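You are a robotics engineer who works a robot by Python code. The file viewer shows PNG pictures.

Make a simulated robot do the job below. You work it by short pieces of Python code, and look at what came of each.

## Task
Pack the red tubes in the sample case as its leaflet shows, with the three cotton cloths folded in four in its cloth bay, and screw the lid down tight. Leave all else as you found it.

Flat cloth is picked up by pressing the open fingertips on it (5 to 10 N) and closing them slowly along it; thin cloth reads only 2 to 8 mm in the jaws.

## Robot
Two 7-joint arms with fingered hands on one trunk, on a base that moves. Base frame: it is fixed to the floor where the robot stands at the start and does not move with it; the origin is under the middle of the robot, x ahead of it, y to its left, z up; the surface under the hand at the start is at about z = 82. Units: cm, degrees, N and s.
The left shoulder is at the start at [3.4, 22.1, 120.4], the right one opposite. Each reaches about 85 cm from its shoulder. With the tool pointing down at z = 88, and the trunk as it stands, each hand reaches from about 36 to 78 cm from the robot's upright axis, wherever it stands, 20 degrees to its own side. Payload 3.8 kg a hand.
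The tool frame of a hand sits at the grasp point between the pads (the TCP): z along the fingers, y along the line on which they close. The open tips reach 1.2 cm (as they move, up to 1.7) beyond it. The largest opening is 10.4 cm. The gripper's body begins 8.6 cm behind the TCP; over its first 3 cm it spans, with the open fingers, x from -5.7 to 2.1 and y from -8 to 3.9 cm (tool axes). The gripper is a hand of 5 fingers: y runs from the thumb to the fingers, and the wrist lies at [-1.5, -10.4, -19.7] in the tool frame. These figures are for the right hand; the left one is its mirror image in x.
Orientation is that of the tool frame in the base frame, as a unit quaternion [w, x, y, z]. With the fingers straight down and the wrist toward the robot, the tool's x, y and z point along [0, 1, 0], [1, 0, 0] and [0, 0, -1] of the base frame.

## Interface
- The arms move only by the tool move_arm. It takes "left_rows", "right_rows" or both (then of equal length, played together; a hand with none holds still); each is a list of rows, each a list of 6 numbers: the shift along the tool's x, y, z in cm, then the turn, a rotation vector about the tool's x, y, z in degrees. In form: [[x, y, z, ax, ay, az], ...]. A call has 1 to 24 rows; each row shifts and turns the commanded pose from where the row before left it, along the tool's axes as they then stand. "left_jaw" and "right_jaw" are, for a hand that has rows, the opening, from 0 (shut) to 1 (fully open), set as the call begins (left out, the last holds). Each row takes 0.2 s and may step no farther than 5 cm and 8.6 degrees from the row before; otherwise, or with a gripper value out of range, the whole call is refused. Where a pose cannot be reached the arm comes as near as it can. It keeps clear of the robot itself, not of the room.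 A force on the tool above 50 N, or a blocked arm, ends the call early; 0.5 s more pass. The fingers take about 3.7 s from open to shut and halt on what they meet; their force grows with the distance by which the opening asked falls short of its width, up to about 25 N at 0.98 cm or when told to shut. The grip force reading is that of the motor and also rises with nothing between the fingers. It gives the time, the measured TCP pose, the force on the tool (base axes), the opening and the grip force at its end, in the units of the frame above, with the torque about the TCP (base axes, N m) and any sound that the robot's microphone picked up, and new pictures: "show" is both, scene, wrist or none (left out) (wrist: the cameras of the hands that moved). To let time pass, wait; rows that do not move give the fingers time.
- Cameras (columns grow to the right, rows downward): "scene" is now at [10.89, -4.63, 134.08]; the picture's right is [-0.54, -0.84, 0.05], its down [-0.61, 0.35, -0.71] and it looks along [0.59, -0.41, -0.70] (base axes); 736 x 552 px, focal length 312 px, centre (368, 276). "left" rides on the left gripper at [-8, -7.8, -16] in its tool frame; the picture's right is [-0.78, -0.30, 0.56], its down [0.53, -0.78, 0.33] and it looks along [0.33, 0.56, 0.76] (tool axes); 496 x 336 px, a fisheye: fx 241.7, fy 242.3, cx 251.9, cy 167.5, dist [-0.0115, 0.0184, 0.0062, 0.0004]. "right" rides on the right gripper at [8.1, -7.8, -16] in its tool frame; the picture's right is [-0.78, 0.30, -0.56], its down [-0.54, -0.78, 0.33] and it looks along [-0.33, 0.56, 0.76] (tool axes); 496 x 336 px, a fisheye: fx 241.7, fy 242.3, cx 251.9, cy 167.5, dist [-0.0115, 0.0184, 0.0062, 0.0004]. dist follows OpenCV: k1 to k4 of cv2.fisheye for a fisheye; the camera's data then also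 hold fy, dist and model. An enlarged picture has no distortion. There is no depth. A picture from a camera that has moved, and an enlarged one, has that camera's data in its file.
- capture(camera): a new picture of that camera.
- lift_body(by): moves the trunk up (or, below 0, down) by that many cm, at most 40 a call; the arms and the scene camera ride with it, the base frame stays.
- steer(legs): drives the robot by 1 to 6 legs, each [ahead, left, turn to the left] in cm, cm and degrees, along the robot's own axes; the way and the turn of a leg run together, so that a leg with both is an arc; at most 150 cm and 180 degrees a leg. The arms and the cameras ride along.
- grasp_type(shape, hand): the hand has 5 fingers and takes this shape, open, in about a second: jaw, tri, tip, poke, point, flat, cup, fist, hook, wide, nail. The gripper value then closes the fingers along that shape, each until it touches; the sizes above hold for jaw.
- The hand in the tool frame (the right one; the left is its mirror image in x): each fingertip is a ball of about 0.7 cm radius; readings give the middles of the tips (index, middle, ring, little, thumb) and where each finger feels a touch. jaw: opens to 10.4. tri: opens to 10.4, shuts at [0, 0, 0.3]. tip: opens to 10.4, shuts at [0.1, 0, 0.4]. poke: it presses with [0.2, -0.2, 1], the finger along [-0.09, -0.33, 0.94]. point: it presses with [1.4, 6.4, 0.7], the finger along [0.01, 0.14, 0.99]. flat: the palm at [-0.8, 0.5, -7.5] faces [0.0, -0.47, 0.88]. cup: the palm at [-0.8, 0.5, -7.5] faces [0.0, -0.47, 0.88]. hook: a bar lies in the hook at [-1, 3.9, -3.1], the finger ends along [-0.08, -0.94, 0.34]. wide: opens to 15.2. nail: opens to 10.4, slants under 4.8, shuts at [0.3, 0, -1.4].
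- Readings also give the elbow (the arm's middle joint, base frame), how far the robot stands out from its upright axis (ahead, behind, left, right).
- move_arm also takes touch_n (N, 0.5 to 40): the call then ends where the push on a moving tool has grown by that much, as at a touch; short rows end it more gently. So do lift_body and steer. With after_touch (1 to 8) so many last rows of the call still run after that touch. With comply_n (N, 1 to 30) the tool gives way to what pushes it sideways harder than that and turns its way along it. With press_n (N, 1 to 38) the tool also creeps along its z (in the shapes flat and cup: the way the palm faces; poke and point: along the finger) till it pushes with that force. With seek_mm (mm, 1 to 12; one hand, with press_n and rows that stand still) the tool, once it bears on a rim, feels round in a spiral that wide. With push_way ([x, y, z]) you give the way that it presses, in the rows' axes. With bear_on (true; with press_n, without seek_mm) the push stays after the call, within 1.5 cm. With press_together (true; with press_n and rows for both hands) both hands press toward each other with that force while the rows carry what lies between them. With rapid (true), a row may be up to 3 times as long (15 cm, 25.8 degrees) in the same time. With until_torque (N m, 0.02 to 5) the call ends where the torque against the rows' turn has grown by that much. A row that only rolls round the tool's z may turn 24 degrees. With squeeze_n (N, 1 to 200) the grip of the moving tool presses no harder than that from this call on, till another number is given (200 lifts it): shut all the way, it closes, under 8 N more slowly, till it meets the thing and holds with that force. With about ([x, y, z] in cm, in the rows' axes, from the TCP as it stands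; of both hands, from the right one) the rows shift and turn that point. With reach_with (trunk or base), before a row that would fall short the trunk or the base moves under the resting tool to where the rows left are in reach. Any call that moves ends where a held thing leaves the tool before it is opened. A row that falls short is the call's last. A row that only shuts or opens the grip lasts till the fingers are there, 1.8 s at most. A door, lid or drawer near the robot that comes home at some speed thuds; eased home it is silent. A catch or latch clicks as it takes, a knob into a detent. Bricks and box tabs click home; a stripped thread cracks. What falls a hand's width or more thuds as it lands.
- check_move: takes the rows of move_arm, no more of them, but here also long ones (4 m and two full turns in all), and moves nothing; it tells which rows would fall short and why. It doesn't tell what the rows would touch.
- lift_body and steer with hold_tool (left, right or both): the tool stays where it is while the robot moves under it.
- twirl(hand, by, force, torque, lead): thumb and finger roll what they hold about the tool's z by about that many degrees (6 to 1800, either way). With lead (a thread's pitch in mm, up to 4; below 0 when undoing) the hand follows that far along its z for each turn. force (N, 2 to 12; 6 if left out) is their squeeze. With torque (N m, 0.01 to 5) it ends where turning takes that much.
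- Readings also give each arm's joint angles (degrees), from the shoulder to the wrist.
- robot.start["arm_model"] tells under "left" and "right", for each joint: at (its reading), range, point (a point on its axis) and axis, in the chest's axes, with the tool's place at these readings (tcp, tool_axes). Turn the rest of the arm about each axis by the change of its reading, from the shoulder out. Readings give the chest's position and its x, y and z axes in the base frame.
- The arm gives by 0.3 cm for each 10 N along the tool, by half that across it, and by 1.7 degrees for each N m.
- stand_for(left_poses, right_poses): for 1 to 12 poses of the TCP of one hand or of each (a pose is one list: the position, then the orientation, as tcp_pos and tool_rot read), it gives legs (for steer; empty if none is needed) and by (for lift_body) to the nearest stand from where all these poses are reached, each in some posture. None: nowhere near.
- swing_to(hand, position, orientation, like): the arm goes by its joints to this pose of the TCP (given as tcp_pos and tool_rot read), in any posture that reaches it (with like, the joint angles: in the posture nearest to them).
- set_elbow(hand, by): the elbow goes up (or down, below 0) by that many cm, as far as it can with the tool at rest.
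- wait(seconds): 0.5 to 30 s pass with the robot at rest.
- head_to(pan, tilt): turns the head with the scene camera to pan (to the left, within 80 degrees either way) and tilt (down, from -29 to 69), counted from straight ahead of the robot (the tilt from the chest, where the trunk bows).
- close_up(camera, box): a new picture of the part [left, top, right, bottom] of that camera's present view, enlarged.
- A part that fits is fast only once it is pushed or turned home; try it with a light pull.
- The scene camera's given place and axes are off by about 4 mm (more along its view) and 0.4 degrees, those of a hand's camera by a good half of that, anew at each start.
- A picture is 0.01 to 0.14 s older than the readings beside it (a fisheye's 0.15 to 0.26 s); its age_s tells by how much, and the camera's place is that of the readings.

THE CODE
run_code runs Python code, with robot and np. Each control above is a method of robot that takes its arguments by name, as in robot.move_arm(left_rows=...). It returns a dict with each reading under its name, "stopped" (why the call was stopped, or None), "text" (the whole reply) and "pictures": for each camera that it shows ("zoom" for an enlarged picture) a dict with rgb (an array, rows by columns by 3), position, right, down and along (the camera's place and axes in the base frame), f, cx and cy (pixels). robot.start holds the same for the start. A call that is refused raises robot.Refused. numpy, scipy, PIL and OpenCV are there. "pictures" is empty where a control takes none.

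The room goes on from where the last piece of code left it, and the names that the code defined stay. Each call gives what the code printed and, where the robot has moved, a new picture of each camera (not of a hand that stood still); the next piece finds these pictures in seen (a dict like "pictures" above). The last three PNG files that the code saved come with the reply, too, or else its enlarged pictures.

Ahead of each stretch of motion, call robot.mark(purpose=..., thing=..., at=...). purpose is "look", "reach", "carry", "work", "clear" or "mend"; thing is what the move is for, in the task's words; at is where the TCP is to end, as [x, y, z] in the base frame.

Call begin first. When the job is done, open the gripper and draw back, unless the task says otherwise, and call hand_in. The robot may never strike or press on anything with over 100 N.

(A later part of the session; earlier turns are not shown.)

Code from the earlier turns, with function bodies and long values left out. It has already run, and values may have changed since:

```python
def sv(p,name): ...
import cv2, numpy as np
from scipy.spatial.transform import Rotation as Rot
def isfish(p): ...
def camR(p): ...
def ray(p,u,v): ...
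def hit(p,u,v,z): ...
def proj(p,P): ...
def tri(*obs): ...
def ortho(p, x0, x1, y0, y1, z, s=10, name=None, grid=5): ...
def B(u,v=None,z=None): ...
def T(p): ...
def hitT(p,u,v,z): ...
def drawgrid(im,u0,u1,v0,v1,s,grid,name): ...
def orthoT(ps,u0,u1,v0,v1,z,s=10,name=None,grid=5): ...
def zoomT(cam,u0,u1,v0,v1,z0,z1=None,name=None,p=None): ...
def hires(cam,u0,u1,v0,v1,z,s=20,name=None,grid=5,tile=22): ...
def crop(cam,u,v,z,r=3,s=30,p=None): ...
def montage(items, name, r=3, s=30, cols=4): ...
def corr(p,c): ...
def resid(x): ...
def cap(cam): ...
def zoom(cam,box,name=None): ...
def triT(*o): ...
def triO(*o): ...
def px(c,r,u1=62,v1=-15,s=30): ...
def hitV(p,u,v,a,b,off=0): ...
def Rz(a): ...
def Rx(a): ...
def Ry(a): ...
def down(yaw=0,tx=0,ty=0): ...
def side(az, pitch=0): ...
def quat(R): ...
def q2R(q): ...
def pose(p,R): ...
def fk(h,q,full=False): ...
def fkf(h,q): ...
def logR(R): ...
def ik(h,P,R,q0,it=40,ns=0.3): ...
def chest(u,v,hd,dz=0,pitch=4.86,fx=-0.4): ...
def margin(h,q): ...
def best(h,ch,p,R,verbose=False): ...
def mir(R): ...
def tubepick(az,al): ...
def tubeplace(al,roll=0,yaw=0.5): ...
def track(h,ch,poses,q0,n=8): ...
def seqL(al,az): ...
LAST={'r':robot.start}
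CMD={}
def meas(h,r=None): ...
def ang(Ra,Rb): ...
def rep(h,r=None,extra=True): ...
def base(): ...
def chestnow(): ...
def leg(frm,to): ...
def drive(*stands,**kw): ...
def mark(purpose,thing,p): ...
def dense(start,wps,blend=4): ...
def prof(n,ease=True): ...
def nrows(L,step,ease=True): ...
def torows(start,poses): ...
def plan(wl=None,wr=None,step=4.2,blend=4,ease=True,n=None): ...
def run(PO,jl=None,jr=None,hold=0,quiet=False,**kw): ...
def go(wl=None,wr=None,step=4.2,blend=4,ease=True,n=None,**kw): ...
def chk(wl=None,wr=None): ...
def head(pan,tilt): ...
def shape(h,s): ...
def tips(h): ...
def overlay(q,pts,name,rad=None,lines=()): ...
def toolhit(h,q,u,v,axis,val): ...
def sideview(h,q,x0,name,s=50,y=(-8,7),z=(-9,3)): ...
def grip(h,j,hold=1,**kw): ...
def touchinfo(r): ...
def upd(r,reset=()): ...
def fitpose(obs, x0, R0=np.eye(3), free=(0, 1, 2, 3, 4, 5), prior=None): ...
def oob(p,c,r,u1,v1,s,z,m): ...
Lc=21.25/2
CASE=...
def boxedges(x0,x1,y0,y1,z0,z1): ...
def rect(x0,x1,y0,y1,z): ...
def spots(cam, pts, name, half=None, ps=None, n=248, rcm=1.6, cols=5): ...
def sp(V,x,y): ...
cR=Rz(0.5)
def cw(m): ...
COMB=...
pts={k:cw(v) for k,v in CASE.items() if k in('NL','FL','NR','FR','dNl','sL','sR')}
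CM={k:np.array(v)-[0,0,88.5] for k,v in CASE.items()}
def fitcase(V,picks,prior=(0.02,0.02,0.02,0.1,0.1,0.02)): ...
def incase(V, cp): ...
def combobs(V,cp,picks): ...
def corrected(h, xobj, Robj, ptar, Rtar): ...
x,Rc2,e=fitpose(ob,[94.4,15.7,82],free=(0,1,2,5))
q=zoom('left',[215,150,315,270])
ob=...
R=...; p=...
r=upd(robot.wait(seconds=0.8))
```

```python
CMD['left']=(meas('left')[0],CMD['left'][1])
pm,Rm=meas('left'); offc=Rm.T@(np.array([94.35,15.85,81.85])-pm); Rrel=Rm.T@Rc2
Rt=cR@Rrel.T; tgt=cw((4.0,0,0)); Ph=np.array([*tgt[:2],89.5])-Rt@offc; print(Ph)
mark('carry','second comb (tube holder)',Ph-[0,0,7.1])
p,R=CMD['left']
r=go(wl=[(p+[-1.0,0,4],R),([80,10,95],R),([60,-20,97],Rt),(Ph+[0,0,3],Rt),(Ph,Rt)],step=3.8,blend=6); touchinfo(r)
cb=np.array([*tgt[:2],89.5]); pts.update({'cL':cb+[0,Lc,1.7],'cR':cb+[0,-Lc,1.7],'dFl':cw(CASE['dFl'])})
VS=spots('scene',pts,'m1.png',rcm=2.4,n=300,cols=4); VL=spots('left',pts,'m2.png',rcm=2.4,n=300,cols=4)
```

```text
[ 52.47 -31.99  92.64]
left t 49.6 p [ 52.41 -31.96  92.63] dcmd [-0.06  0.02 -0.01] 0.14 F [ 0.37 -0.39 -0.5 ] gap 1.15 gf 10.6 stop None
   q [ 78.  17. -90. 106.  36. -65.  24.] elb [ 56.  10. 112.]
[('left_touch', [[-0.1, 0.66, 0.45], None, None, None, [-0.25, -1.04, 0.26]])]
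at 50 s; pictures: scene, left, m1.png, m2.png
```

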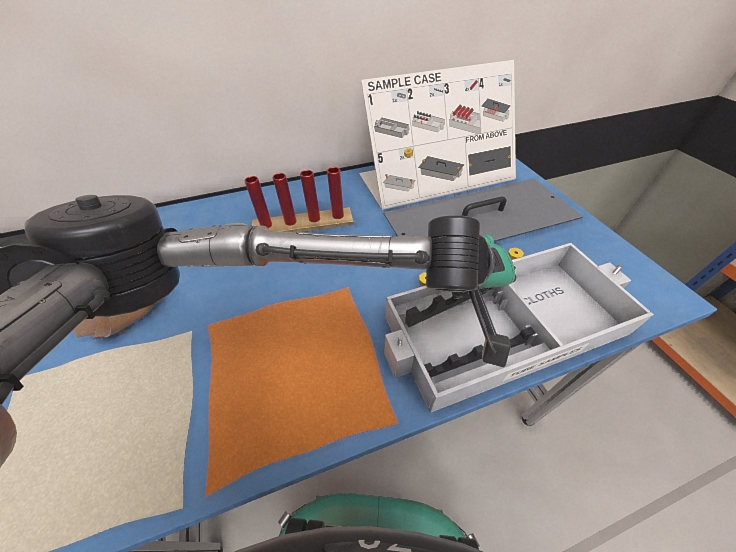

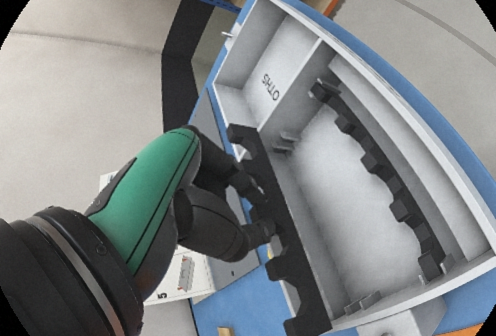

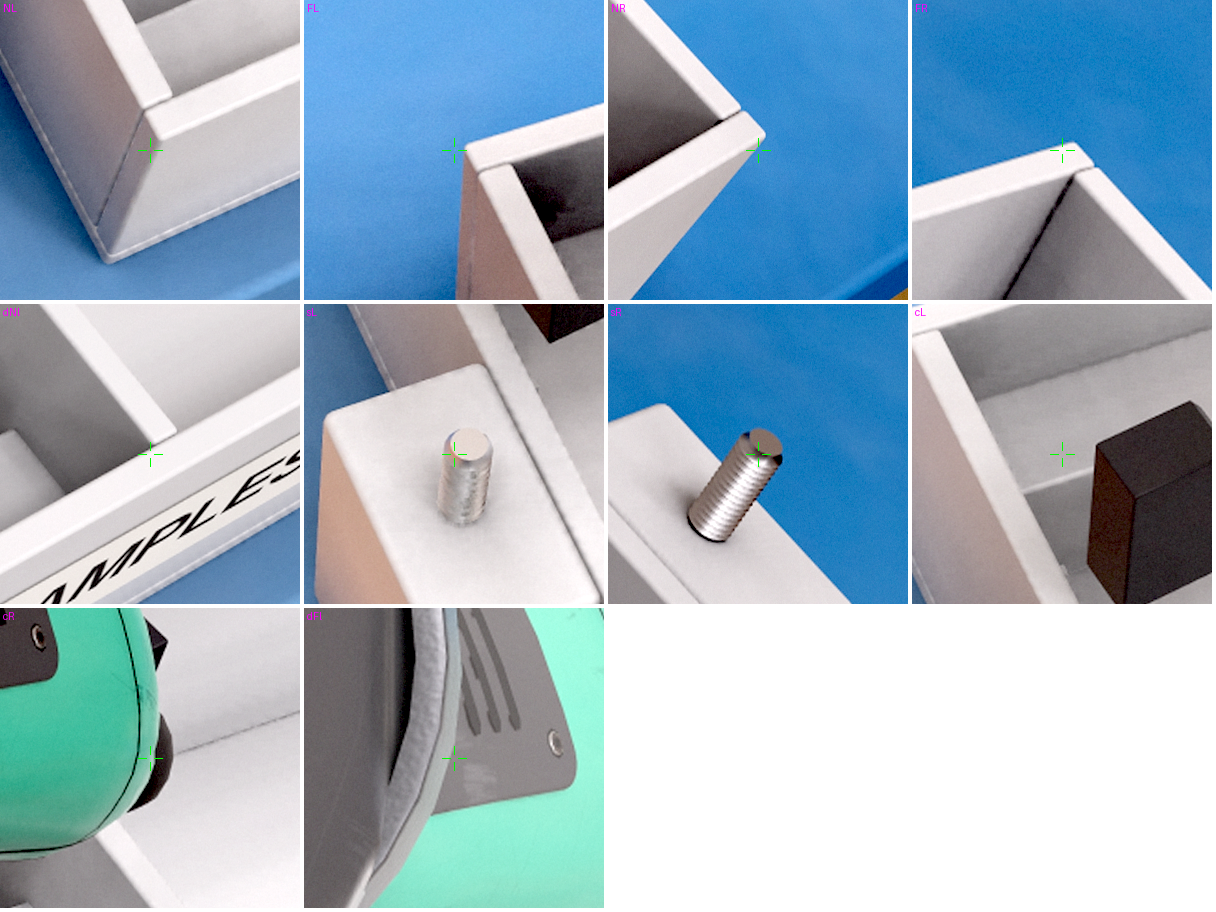

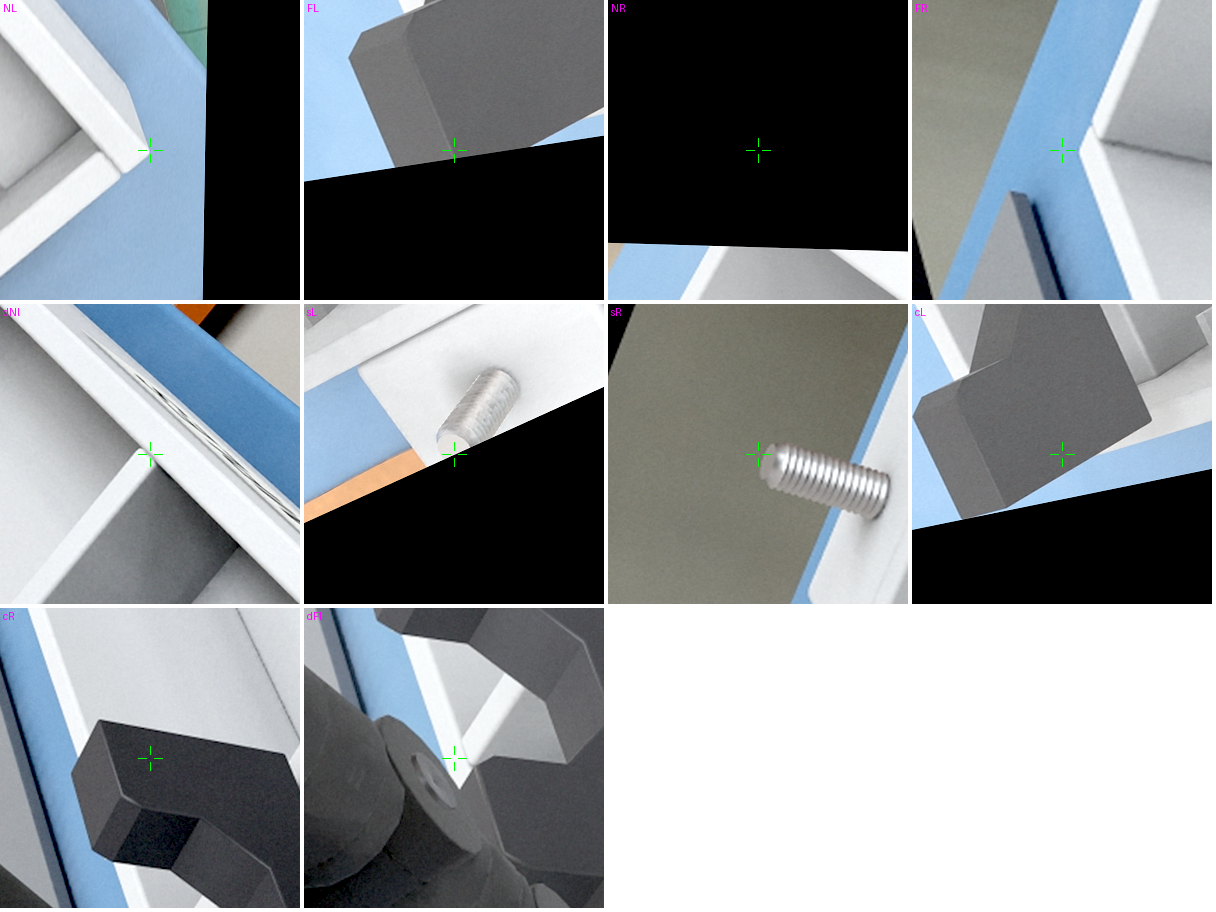

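```python
cs=fitcase(VS,{'NL':(160,140),'FL':(466,146),'NR':(767,134),'FR':(1074,140),'dNl':(158,440),'sL':(468,443),'sR':(763,443)})
cl=fitcase(VL,{'NL':(151,153),'FR':(1079,152),'dNl':(158,465),'sR':(768,463),'sL':(453,446),'dFl':(472,765)})
oS=combobs(VS,cs,{'tLf':(1096,445),'tLn':(1135,498),'bLf':(1088,562),'tRn':(167,640)})+[(*sp(incase(VS['sL'],cs),550,343),COMB['bLn'])]
oL=combobs(VL,cl,{'tLf':(962,518),'tLn':(1006,508),'bLn':(1152,420),'tRn':(100,720),'tRf':(71,773),'bRn':(285,755)})
for o in (oS,oL,oS+oL): print(fitpose(o,cb)[::2])
print(r['left_fingertips'])
```

```text
case [ 48.84 -32.13  88.45  -0.24   0.2   -0.02] 0.048
case [ 48.79 -31.81  88.22  -0.13   0.42  -0.12] 0.06
(array([ 52.54, -31.81,  89.48,  -1.83,   1.35,   7.28]), np.float64(0.02109128589345488))
(array([ 52.43, -31.66,  89.8 ,   2.4 ,   1.25,   0.56]), np.float64(0.026310544915954637))
(array([ 51.51, -31.5 ,  90.2 ,   3.23,   7.22,   5.71]), np.float64(0.7926863283516461))
[[-0.09, 1.27, 0.39], [0.84, -0.21, -5.91], [2.49, -0.43, -6.64], [3.69, -0.61, -7.07], [-0.36, -1.48, 0.35]]
at 50 s; pictures: none, as the robot has not moved
```

```python
a=robot.capture(camera='scene'); print(a['text'], a.get('time_s'))
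VS=spots('scene',{k:pts[k] for k in('cL','cR')},'m1.png',rcm=3.6,n=450,cols=2); VL=spots('left',{k:pts[k] for k in('cL','cR')},'m2.png',rcm=3.6,n=450,cols=2)
q=zoom('left',[215,150,315,270]); overlay(q,tips('left')[[0,4]],'z1.png',0.7); print(q['age_s'])
```

```text
taken None
0.247
at 50 s; pictures: m1.png, m2.png, z1.png
```

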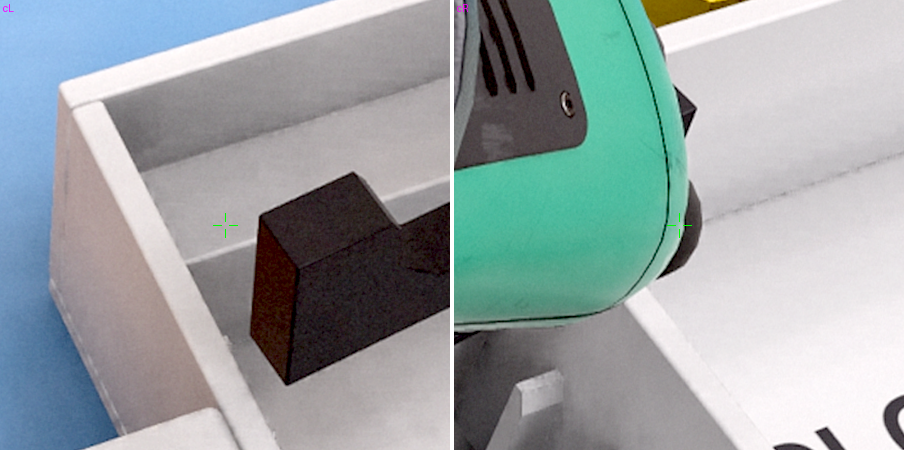

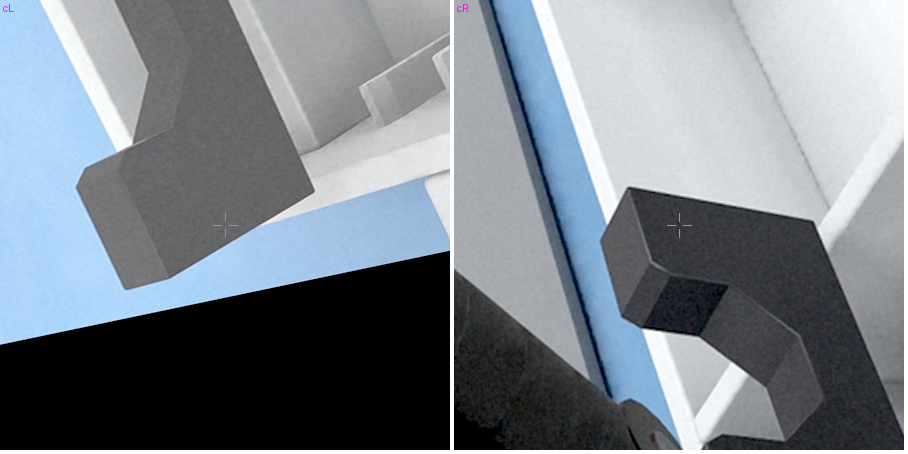

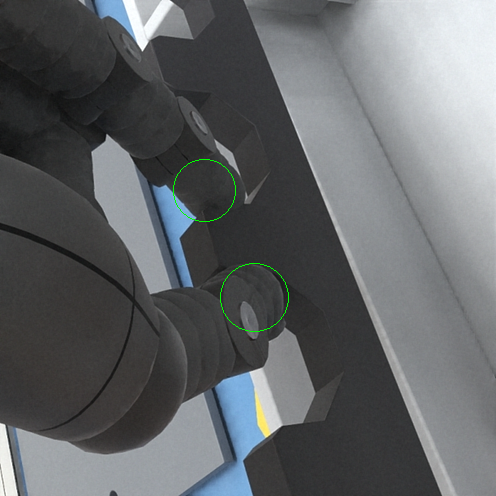

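```python
r=run({'left':[CMD['left']]*2},jl=0,squeeze_n=6); touchinfo(r); print(r['left_fingertips'])
VS=spots('scene',{k:pts[k] for k in('cL','cR')},'m1.png',rcm=3.6,n=450,cols=2); VL2=spots('left',{k:pts[k] for k in('cL','cR','NL','dNl')},'m2.png',rcm=3.6,n=450,cols=2)
```

```text
left t 50.5 p [ 52.39 -31.99  92.58] dcmd [-0.08 -0.01 -0.06] 0.14 F [ 0.26 -0.11 -0.5 ] gap 1.25 gf 6.5 stop None
   q [ 78.  17. -90. 106.  36. -65.  24.] elb [ 56.  10. 112.]
[('left_touch', [[-0.2, 0.71, 0.41], None, None, None, [-0.2, -0.96, 0.27]])]
[[-0.09, 1.27, 0.39], [0.84, -0.21, -5.91], [2.49, -0.43, -6.64], [3.69, -0.61, -7.07], [-0.21, -1.53, 0.31]]
at 50 s; pictures: scene, m1.png, m2.png
```

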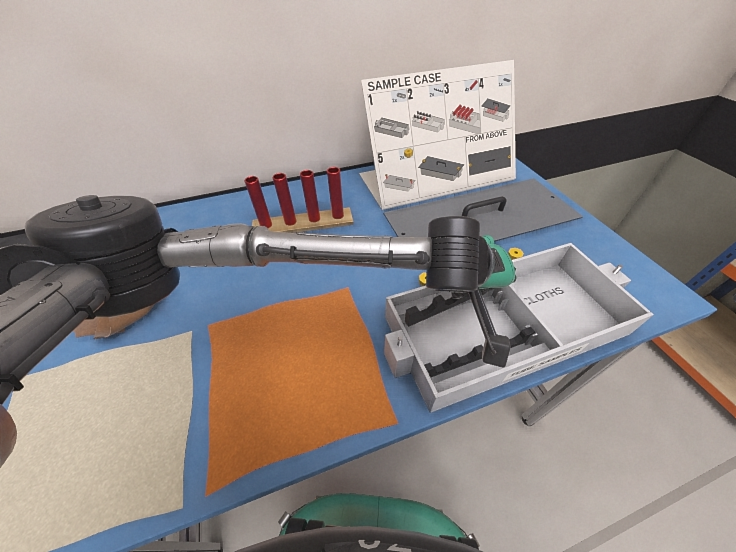

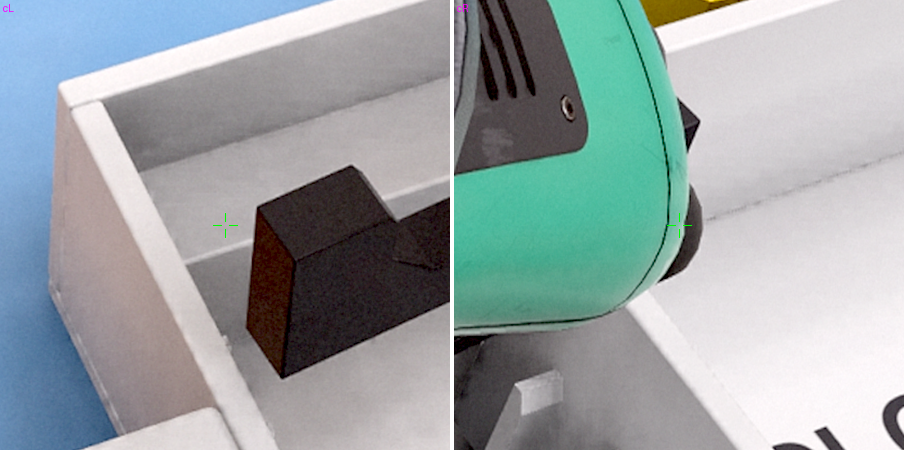

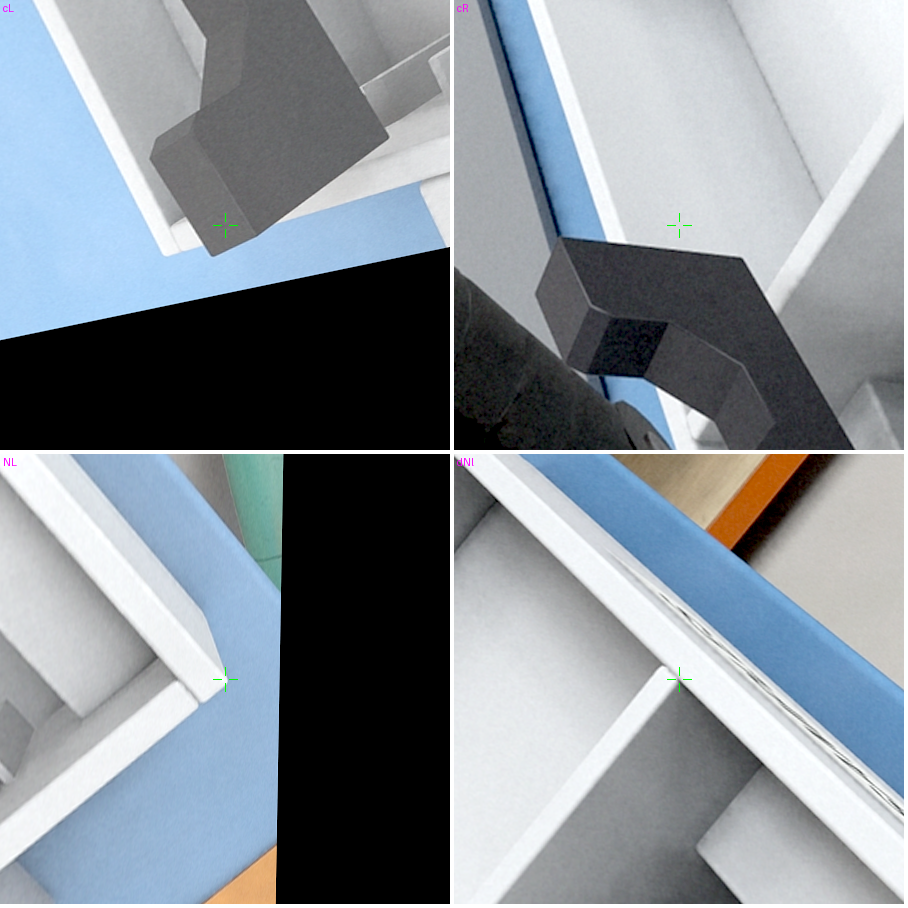

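```python
VL2['FL']=VL2['cL']
cl=fitcase(VL2,{'NL':(227,680),'dNl':(679,680),'FL':(164,256)},prior=(0.02,0.02,0.02,0.3,0.3,0.1))
oS=combobs(VS,cs,{'tLf':(258,207),'tLn':(296,261),'bLf':(246,328),'bLn':(282,379),'tRn':(699,122)})
oL=combobs(VL2,cl,{'tLf':(213,257),'tLn':(256,236),'bLn':(390,137),'tRn':(560,236),'tRf':(535,292),'bRn':(741,257)})
for o in (oS,oL,oS+oL): print(fitpose(o,cb)[::2])
x,Rcb,e=fitpose(oS+oL,cb); pm,Rm=meas('left')
for t_ in r['left_touch']:
    if t_: print('touch in comb frame',Rcb.T@(pm+Rm@np.array(t_)-x[:3]))
```

```text
case [ 48.71 -31.8   88.48  -0.04   0.04   0.09] 0.014
(array([ 52.43, -31.7 ,  89.54,  -0.73,   1.47,   6.77]), np.float64(0.02938143757337741))
(array([ 52.47, -31.85,  89.46,  -1.9 ,   1.66,   6.63]), np.float64(0.0333192362325363))
(array([ 52.54, -31.84,  89.42,  -1.92,   1.28,   6.36]), np.float64(0.0976853460874807))
touch in comb frame [-0.31 -0.93  2.68]
touch in comb frame [-0.2   0.74  2.85]
at 50 s; pictures: none, as the robot has not moved
```

```python
x,Rcb,e=fitpose(oS+oL,cb); x[:3]=[52.49,-31.83,89.45]
P1=corrected('left',x[:3],Rcb,[*tgt[:2],89.0],cR)
r=go(wl=[P1],step=1.0,hold=1); touchinfo(r)
cb=np.array([*tgt[:2],89.0]); pts.update({'cL':cb+[0,Lc,1.7],'cR':cb+[0,-Lc,1.7]})
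VS=spots('scene',{k:pts[k] for k in('cL','cR')},'m1.png',rcm=3.0,n=450,cols=2); VL2=spots('left',{k:pts[k] for k in('cL','cR','NL','dNl')},'m2.png',rcm=3.0,n=450,cols=2)
```

```text
left t 52.0 p [ 52.5  -32.11  92.17] dcmd [-0.11 -0.04 -0.01] 0.24 F [ 0.46 -0.35 -0.5 ] gap 1.25 gf 5.9 stop None
   q [ 79.  17. -91. 105.  39. -62.  17.] elb [ 56.  10. 112.]
[('left_touch', [[-0.05, 0.67, 0.35], None, None, None, [-0.05, -0.95, 0.4]])]
at 52 s; pictures: scene, left, m1.png, m2.png
```

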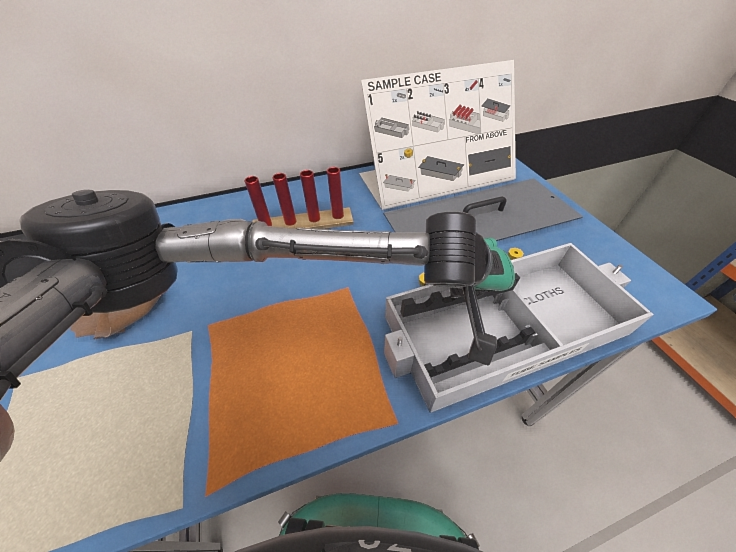

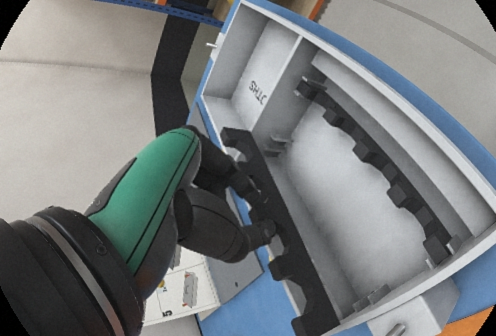

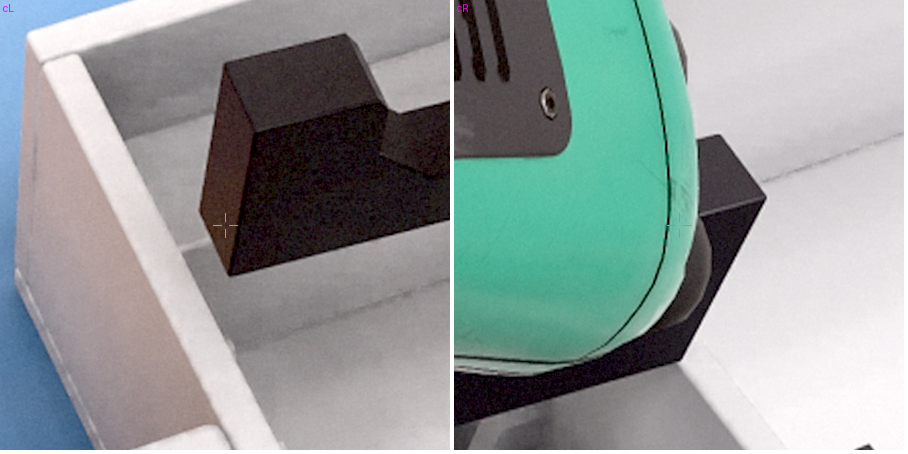

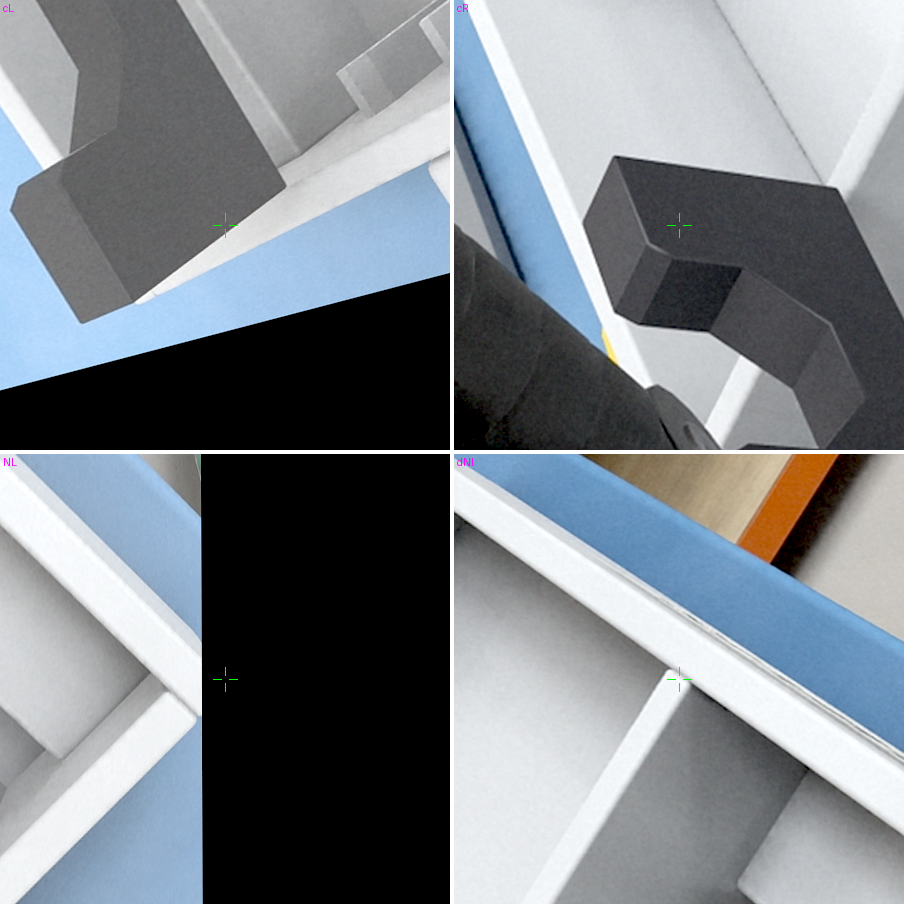

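```python
CM['iNL']=np.array([-8.88,10.8,0]); VL2['iNL']=VL2['NL']
cl=fitcase(VL2,{'iNL':(167,691),'dNl':(692,682)},prior=(0.02,0.02,0.2,1,1,1))
oS=combobs(VS,cs,{'tLf':(224,64),'tLn':(253,133),'bLf':(200,212),'bLn':(230,276),'tRf':(719,134),'tRn':(767,198),'bRn':(682,361)})
oL=combobs(VL2,cl,{'tLf':(82,324),'tLn':(134,303),'bLn':(286,186),'tRn':(614,155),'tRf':(583,223),'bRn':(837,189)})
for o in (oS,oL,oS+oL): print(fitpose(o,cb)[::2])
x,Rcb,e=fitpose(oS+oL,cb); pm,Rm=meas('left')
for t_ in r['left_touch']:
    if t_: print('touch in comb frame',Rcb.T@(pm+Rm@np.array(t_)-x[:3]))
print(r['left_fingertips'])
```

```text
case [ 48.72 -31.68  88.43   0.    -0.    -0.02] 0.056
(array([ 52.77, -31.77,  89.05,   1.47,  -0.08,  -2.56]), np.float64(0.03201688042694073))
(array([ 52.79, -31.87,  89.13,   1.75,  -0.15,  -2.57]), np.float64(0.019404247137634556))
(array([ 52.78, -31.81,  89.08,   1.48,   0.14,  -2.69]), np.float64(0.07358594600188617))
touch in comb frame [-0.19 -0.9   2.75]
touch in comb frame [-0.1   0.72  2.73]
[[-0.09, 1.27, 0.39], [0.84, -0.21, -5.91], [2.49, -0.43, -6.64], [3.69, -0.61, -7.07], [-0.08, -1.64, 0.31]]
at 52 s; pictures: none, as the robot has not moved
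```

```python
P1=corrected('left',x[:3],Rcb,[*tgt[:2],88.9],cR); P2=(P1[0]-[0,0,2.5],P1[1])
r=go(wl=[P1,P2],step=0.7,blend=0.3,touch_n=2,hold=1); touchinfo(r); print(r['left_fingertips'])
cb=np.array([*tgt[:2],86.4]); pts.update({'cL':cb+[0,Lc,1.0],'cR':cb+[0,-Lc,1.0]})
VS=spots('scene',{k:pts[k] for k in('cL','cR')},'m1.png',rcm=3.4,n=450,cols=2); VL2=spots('left',{k:pts[k] for k in('cL','cR')},'m2.png',rcm=3.4,n=450,cols=2)
```

```text
left t 54.3 p [ 52.51 -31.93  89.45] dcmd [-0.04  0.07 -0.06] 0.15 F [ 0.5  -0.45 -0.6 ] gap 1.18 gf 6.1 stop None
   q [ 76.  17. -93. 104.  32. -61.  22.] elb [ 55.  10. 111.]
[('left_touch', [[-0.08, 0.63, 0.39], None, None, None, [0.06, -1.06, 0.27]])]
[[-0.19, 1.1, 0.37], [0.84, -0.21, -5.91], [2.49, -0.43, -6.64], [3.69, -0.61, -7.07], [-0.04, -1.63, 0.24]]
at 54 s; pictures: scene, left, m1.png, m2.png
```

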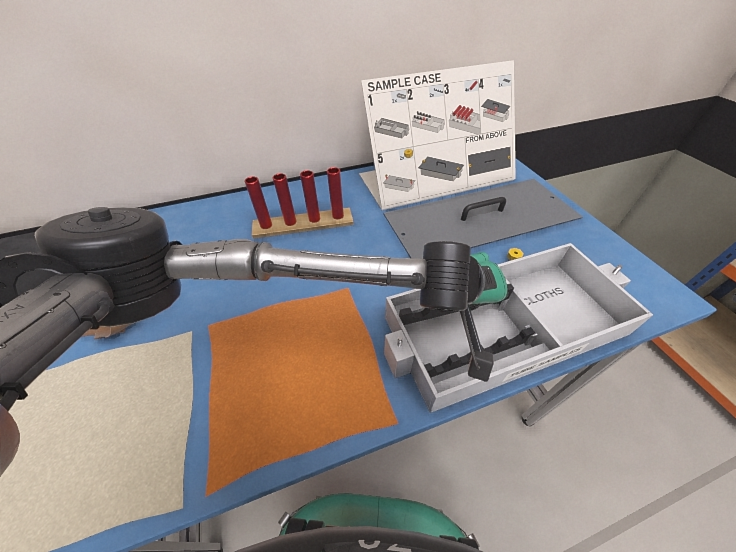

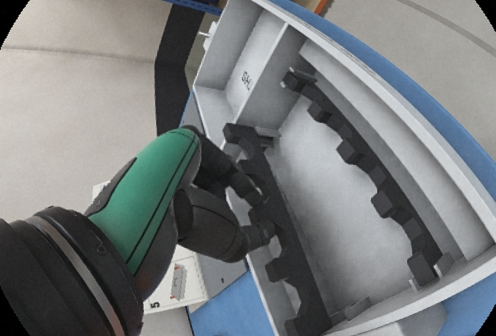

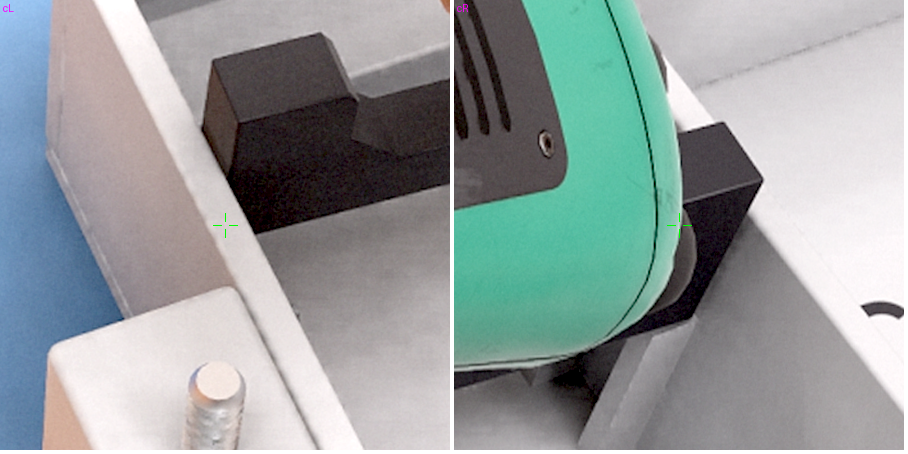

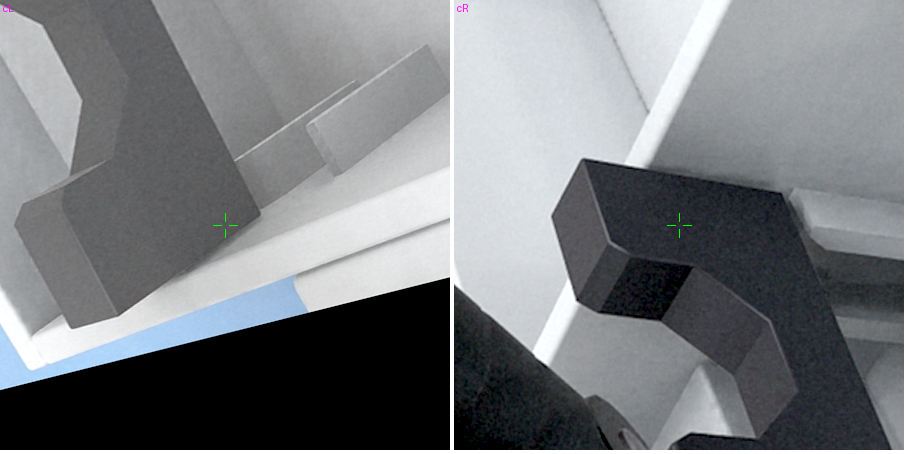

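```python
VL2['FL']=VL2['cL']
cl=fitcase(VL2,{'FL':(31,371)},prior=(0.1,0.1,0.3,1,1,1))
oS=combobs(VS,cs,{'tLf':(212,60),'tLn':(239,124),'tRf':(723,121),'tRn':(763,180),'bRn':(693,318)})
oL=combobs(VL2,cl,{'tLf':(71,329),'tLn':(117,316),'bLn':(260,214),'tRn':(582,158),'tRf':(551,217),'bRn':(783,192)})
for o in (oS,oL,oS+oL): print(fitpose(o,cb)[::2])
x,Rcb,e=fitpose(oS+oL,cb)
print('ends',x[:3]+Rcb@[0,Lc,0],x[:3]+Rcb@[0,-Lc,0],'slots',cw((4,Lc,85.85)),cw((4,-Lc,85.85)))
```

```text
case [ 48.49 -31.8   88.46  -0.     0.     0.  ] 0.023
(array([ 52.97, -31.75,  86.18,   0.45,  -0.66,  -3.41]), np.float64(0.010875214013296386))
(array([ 53.07, -31.67,  86.39,   0.84,   0.19,  -3.37]), np.float64(0.015610983623123076))
(array([ 52.91, -31.63,  86.47,   1.22,  -0.92,  -2.93]), np.float64(0.10349087893570896))
ends [ 53.45 -21.02  86.7 ] [ 52.37 -42.24  86.24] slots [ 52.63 -21.19  85.85] [ 52.81 -42.44  85.85]
at 54 s; pictures: none, as the robot has not moved
```

```python
xo=np.array([52.97,-31.72,86.3]); Ro=Rot.from_rotvec(np.radians([0.7,-0.3,-3.3])).as_matrix()@np.eye(3)
# fitpose's rotation is given in table axes from the identity
P1=corrected('left',xo,Ro,[*tgt[:2],86.25],cR)
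r=go(wl=[P1],step=0.6,hold=1); touchinfo(r); print(r['left_fingertips'])
VS=spots('scene',{k:pts[k] for k in('cL','cR')},'m1.png',rcm=3.4,n=450,cols=2); VL2=spots('left',{k:pts[k] for k in('cL','cR')},'m2.png',rcm=3.4,n=450,cols=2)
```

```text
left t 55.9 p [ 52.21 -32.09  89.39] dcmd [-0.13  0.   -0.07] 0.16 F [ 0.3 -0.2 -0.8] gap 1.18 gf 6.2 stop None
   q [ 75.  16. -93. 104.  29. -64.  27.] elb [ 55.   9. 110.]
[('left_touch', [[-0.1, 0.69, 0.4], None, None, None, [0.0, -1.01, 0.38]])]
[[-0.19, 1.1, 0.37], [0.84, -0.21, -5.91], [2.49, -0.43, -6.64], [3.69, -0.61, -7.07], [-0.04, -1.63, 0.24]]
at 56 s; pictures: scene, left, m1.png, m2.png
```

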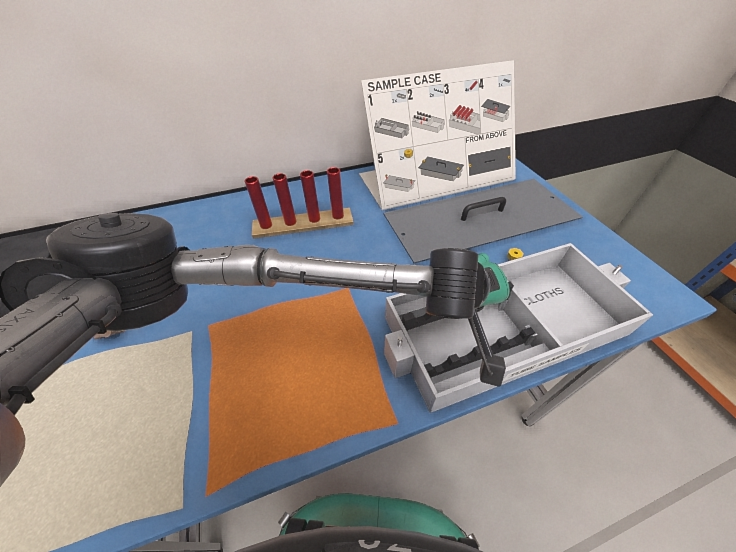

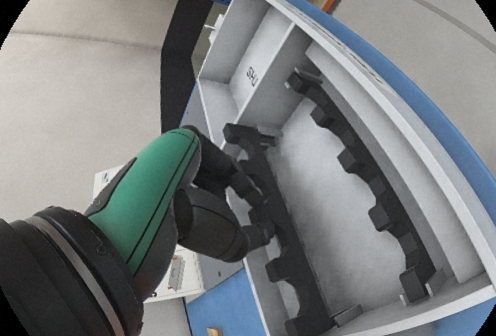

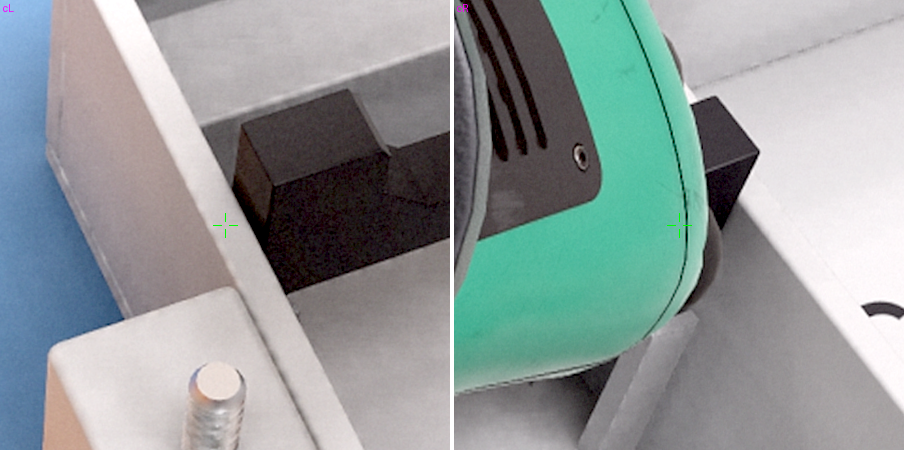

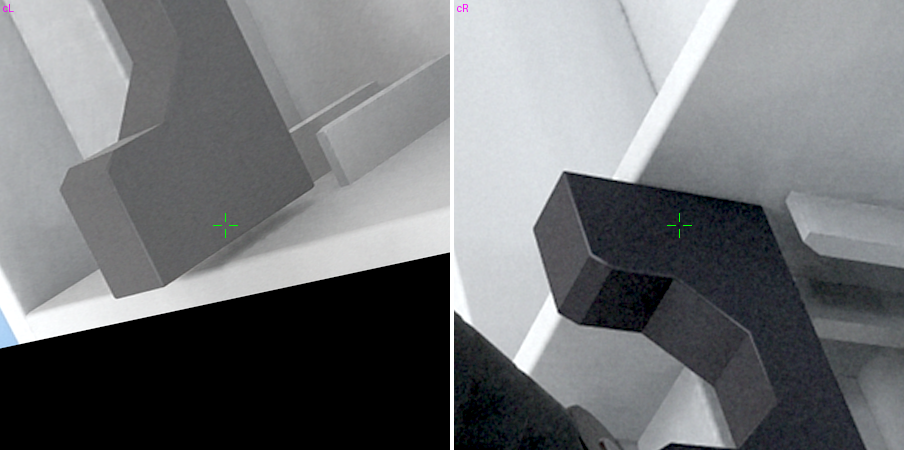

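```python
CM['iFL']=np.array([8.88,10.8,0]); VL2['iFL']=VL2['cL']
cl=fitcase(VL2,{'iFL':(25,313)},prior=(0.1,0.1,0.3,1,1,1))
oS=combobs(VS,cs,{'tLf':(240,122),'tLn':(272,184),'tRf':(716,97),'tRn':(761,153)})
oL=combobs(VL2,cl,{'tLf':(115,298),'tLn':(164,287),'bLn':(314,186),'tRn':(564,171),'tRf':(532,228),'bRn':(763,206)})
for o in (oL,oS+oL): print(fitpose(o,cb)[::2])
x,Rcb,e=fitpose(oS+oL,cb)
eL=x[:3]+Rcb@[0,Lc,0]-cw((4,Lc,85.85)); eR=x[:3]+Rcb@[0,-Lc,0]-cw((4,-Lc,85.85)); print(eL,eR)
if abs(eL[0])<0.3 and abs(eR[0])<0.3:
    p,R=CMD['left']; du=-(eL[0]+eR[0])/2
    r=go(wl=[(p+[du,0,-0.4],R),(p+[du,0,-4.2],R)],step=0.8,blend=0.3,touch_n=4); touchinfo(r)
    cb=np.array([*tgt[:2],82.4]); pts.update({'cL':cb+[0,Lc,3],'cR':cb+[0,-Lc,3]})
    VS=spots('scene',{k:pts[k] for k in('cL','cR')},'m1.png',rcm=3.4,n=450,cols=2); VL2=spots('left',{k:pts[k] for k in('cL','cR')},'m2.png',rcm=3.4,n=450,cols=2)
```

```text
case [ 48.5  -31.74  88.46  -0.     0.     0.  ] 0.022
(array([ 52.71, -31.87,  86.34,   0.02,  -0.03,   0.75]), np.float64(0.020514038288666825))
(array([ 52.68, -31.82,  86.35,  -0.01,  -1.96,   0.66]), np.float64(0.10280679908362345))
[-0.07 -0.01  0.5 ] [-0.01 -0.01  0.51]
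TEXT: ["left joints allow a turn about the tool's z of: [120.0, -100.0]", "stopped in row 8 (left hand): the force on the tool changed by as much as was asked; the commanded pose now lies on the row's line, as far along as the tool got"]
left t 58.4 p [ 52.33 -32.1   85.66] dcmd [0. 0. 0.] 0.0 F [ 1.06 -0.22  1.  ] gap 0.97 gf 6.5 stop stopped in row 8 (left hand): the force on the tool changed by as much as was asked; the commanded pose now lies on the row's line, as far along as the tool got
   q [ 71.  15. -95. 101.  25. -61.  28.] elb [ 54.   9. 108.]
[('left_touch', [[-0.12, 0.66, 0.5], None, None, None, [0.04, -0.96, 0.33]])]
at 58 s; pictures: scene, left, m1.png, m2.png
```

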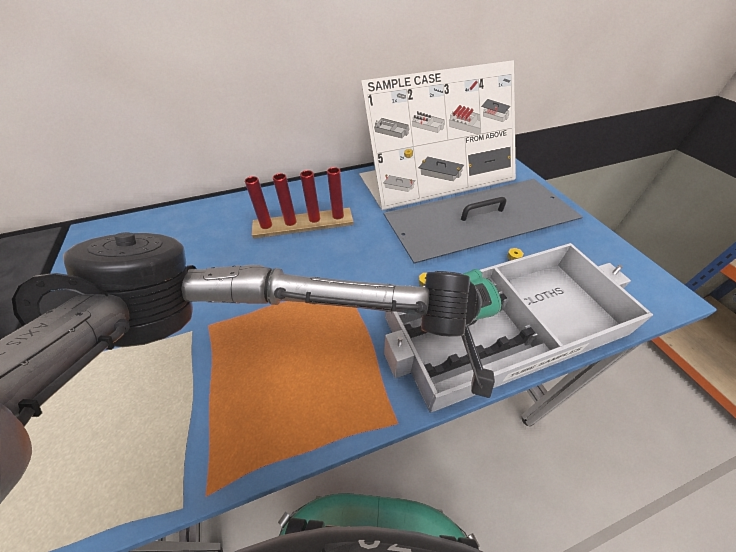

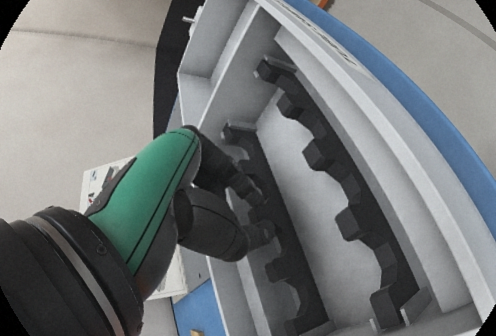

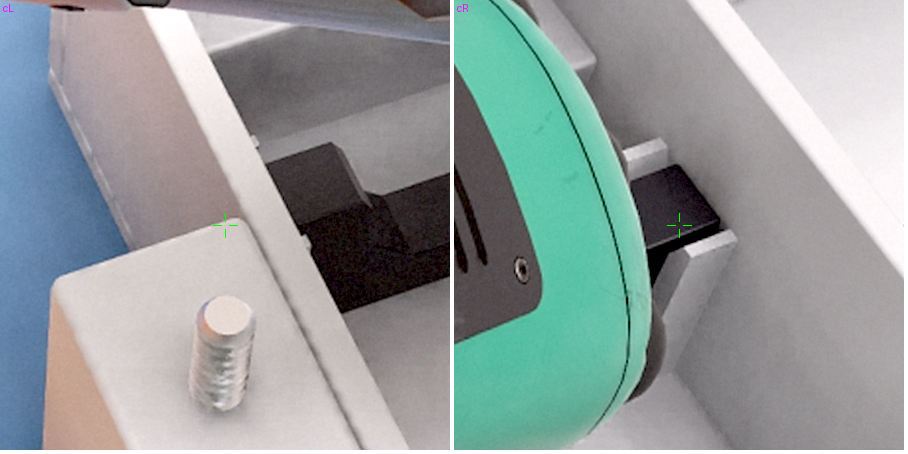

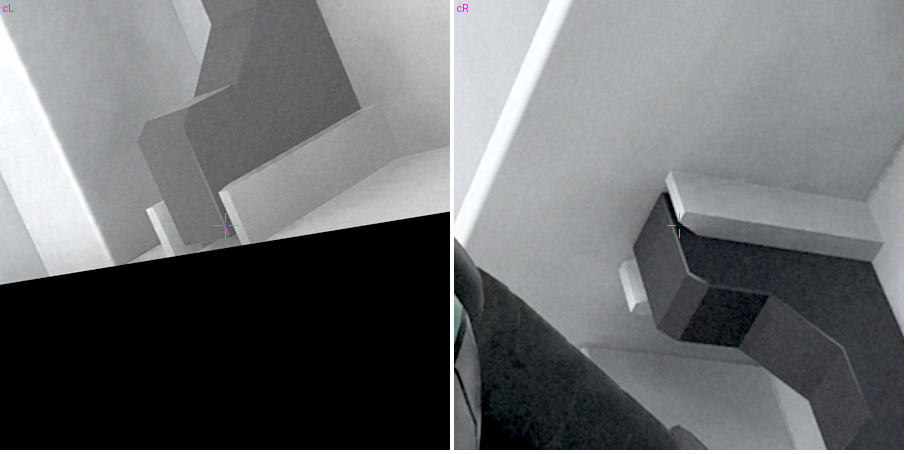

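```python
p,R=CMD['left']
mark('clear','second comb (tube holder)',p+[-1,1,9])
r=grip('left',0.25)
AL=30; RTP=tubepick(-22,AL)
TUB=[np.array(a) for a in ([92.75,-2.0],[92.0,-7.93],[91.2,-13.85],[90.45,-19.78])]
def tubeTCP(c,zc=89.3): return np.array([*c,zc])-RTP@np.array([0,0,0.38])
G=tubeTCP(TUB[0]); pre=G-RTP[:,2]*6
sq=[(p+[-1,0.5,9],R),([64,-12,102],tubepick(-25,70)@np.eye(3)),(G-RTP[:,2]*13,RTP),(pre,RTP)]
print(ang(R,RTP),ang(R,sq[1][1]),ang(sq[1][1],RTP))
sq2=[sq[0],sq[2],sq[3],(G,RTP)]
for o in track('left',chestnow(),sq2,LAST['r']['left_joint angles'],n=12): print(round(o[0]),round(o[1],1),round(o[2]),o[3].round(),o[4].round(),o[5].round())
chk(wl=sq2)
Rm_=R@Rot.from_rotvec(logR(R.T@RTP)*.5).as_matrix(); print(Rm_.round(2))
```

```text
left t 60.1 p [ 52.32 -32.13  85.65] dcmd [-0.01 -0.03 -0.01] 0.0 F [ 0.28 -0.43  0.5 ] gap 2.52 gf 0.1 stop None
   q [ 71.  15. -95. 101.  25. -61.  28.] elb [ 54.   9. 108.]
162.49920865832982 155.320202053912 40.10774786215069
35 0.0 108 [ 71.  16. -82. 109.  31. -74.  20.] [ 55.  10. 109.] [ 44. -21. 113.]
17 0.0 94 [ 15.  19. -15. 110. -35. -79. 128.] [39. 21. 94.] [ 62.  -1. 105.]
26 0.0 93 [ 22.   3.  -5.  92. -45. -63. 123.] [39. 13. 93.] [ 67.  -3. 101.]
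25 0.0 94 [ 31.   2.  -4.  73. -50. -56. 130.] [43. 10. 96.] [72. -5. 98.]
every row is in reach
left fingertips at the last pose, as now bent (base frame): [[86.8, -34.9, 89.3], [81.6, -33.3, 91.1], [80.2, -32.4, 90.2], [79.4, -31.7, 89.5], [83.9, -37.8, 89.4]]
[[ 0.33  0.8   0.5 ]
 [ 0.91 -0.14 -0.39]
 [-0.24  0.58 -0.78]]
at 60 s; pictures: scene, left
```

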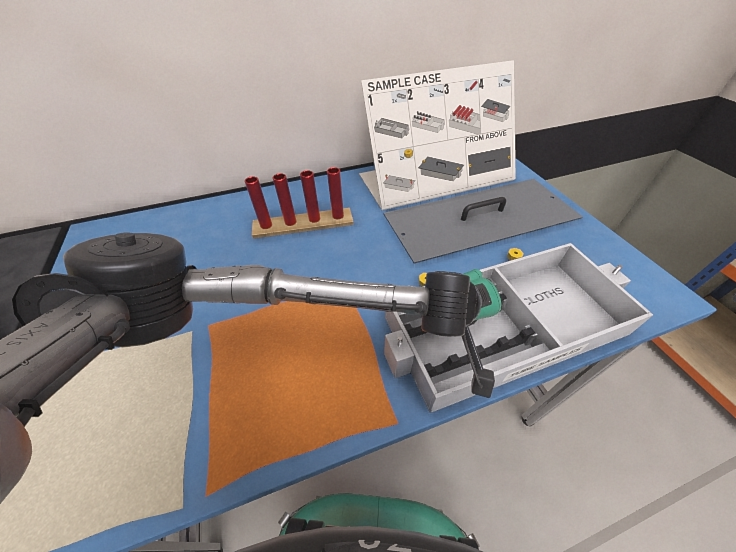

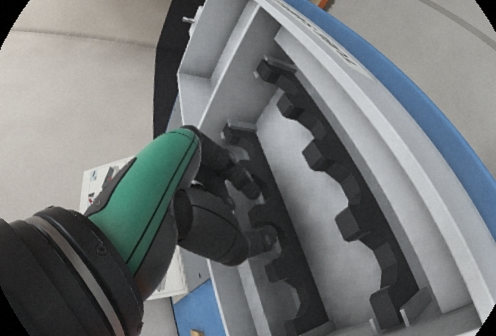

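```python
r=go(wl=[sq[0]])
shape('left','tri')
mark('reach','red tube',G)
r=go(wl=[(G-RTP[:,2]*14+[0,0,2],RTP),(pre,RTP)],jl=0.45,blend=5,step=4.4)
ZL=zoom('left',[130,0,420,300],'z1.png'); overlay(ZL,[[*c,z] for c in TUB[:2] for z in (83.1,95.8)],'z1.png',1.45)
ZS=zoomT('scene',86,96,-25,3,82,98); overlay(ZS,[[*c,z] for c in TUB for z in (83.1,95.8)],'z2.png',1.45)
```

```text
left t 61.5 p [ 51.31 -31.56  94.69] dcmd [-0.02  0.04  0.03] 0.0 F [-0.17 -0.39  0.1 ] gap 2.55 gf 0.0 stop None
   q [ 78.  16. -88. 109.  34. -70.  26.] elb [ 56.   9. 112.]
left tri [[-0.94, 5.79, 0.28], [0.93, 5.59, 0.53], [2.5, -0.67, -5.53], [3.6, -0.83, -6.19], [0.05, -5.82, 0.17]] 9.5
left t 68.4 p [87.63  0.04 92.52] dcmd [ 0.01 -0.03  0.03] 0.15 F [ 0.24 -0.33  0.4 ] gap 4.7 gf 0.0 stop None
   q [ 42.  40. -50.  92. -14. -82. 157.] elb [ 50.  25. 102.]
at 68 s; pictures: scene, left, z1.png, z2.png
```

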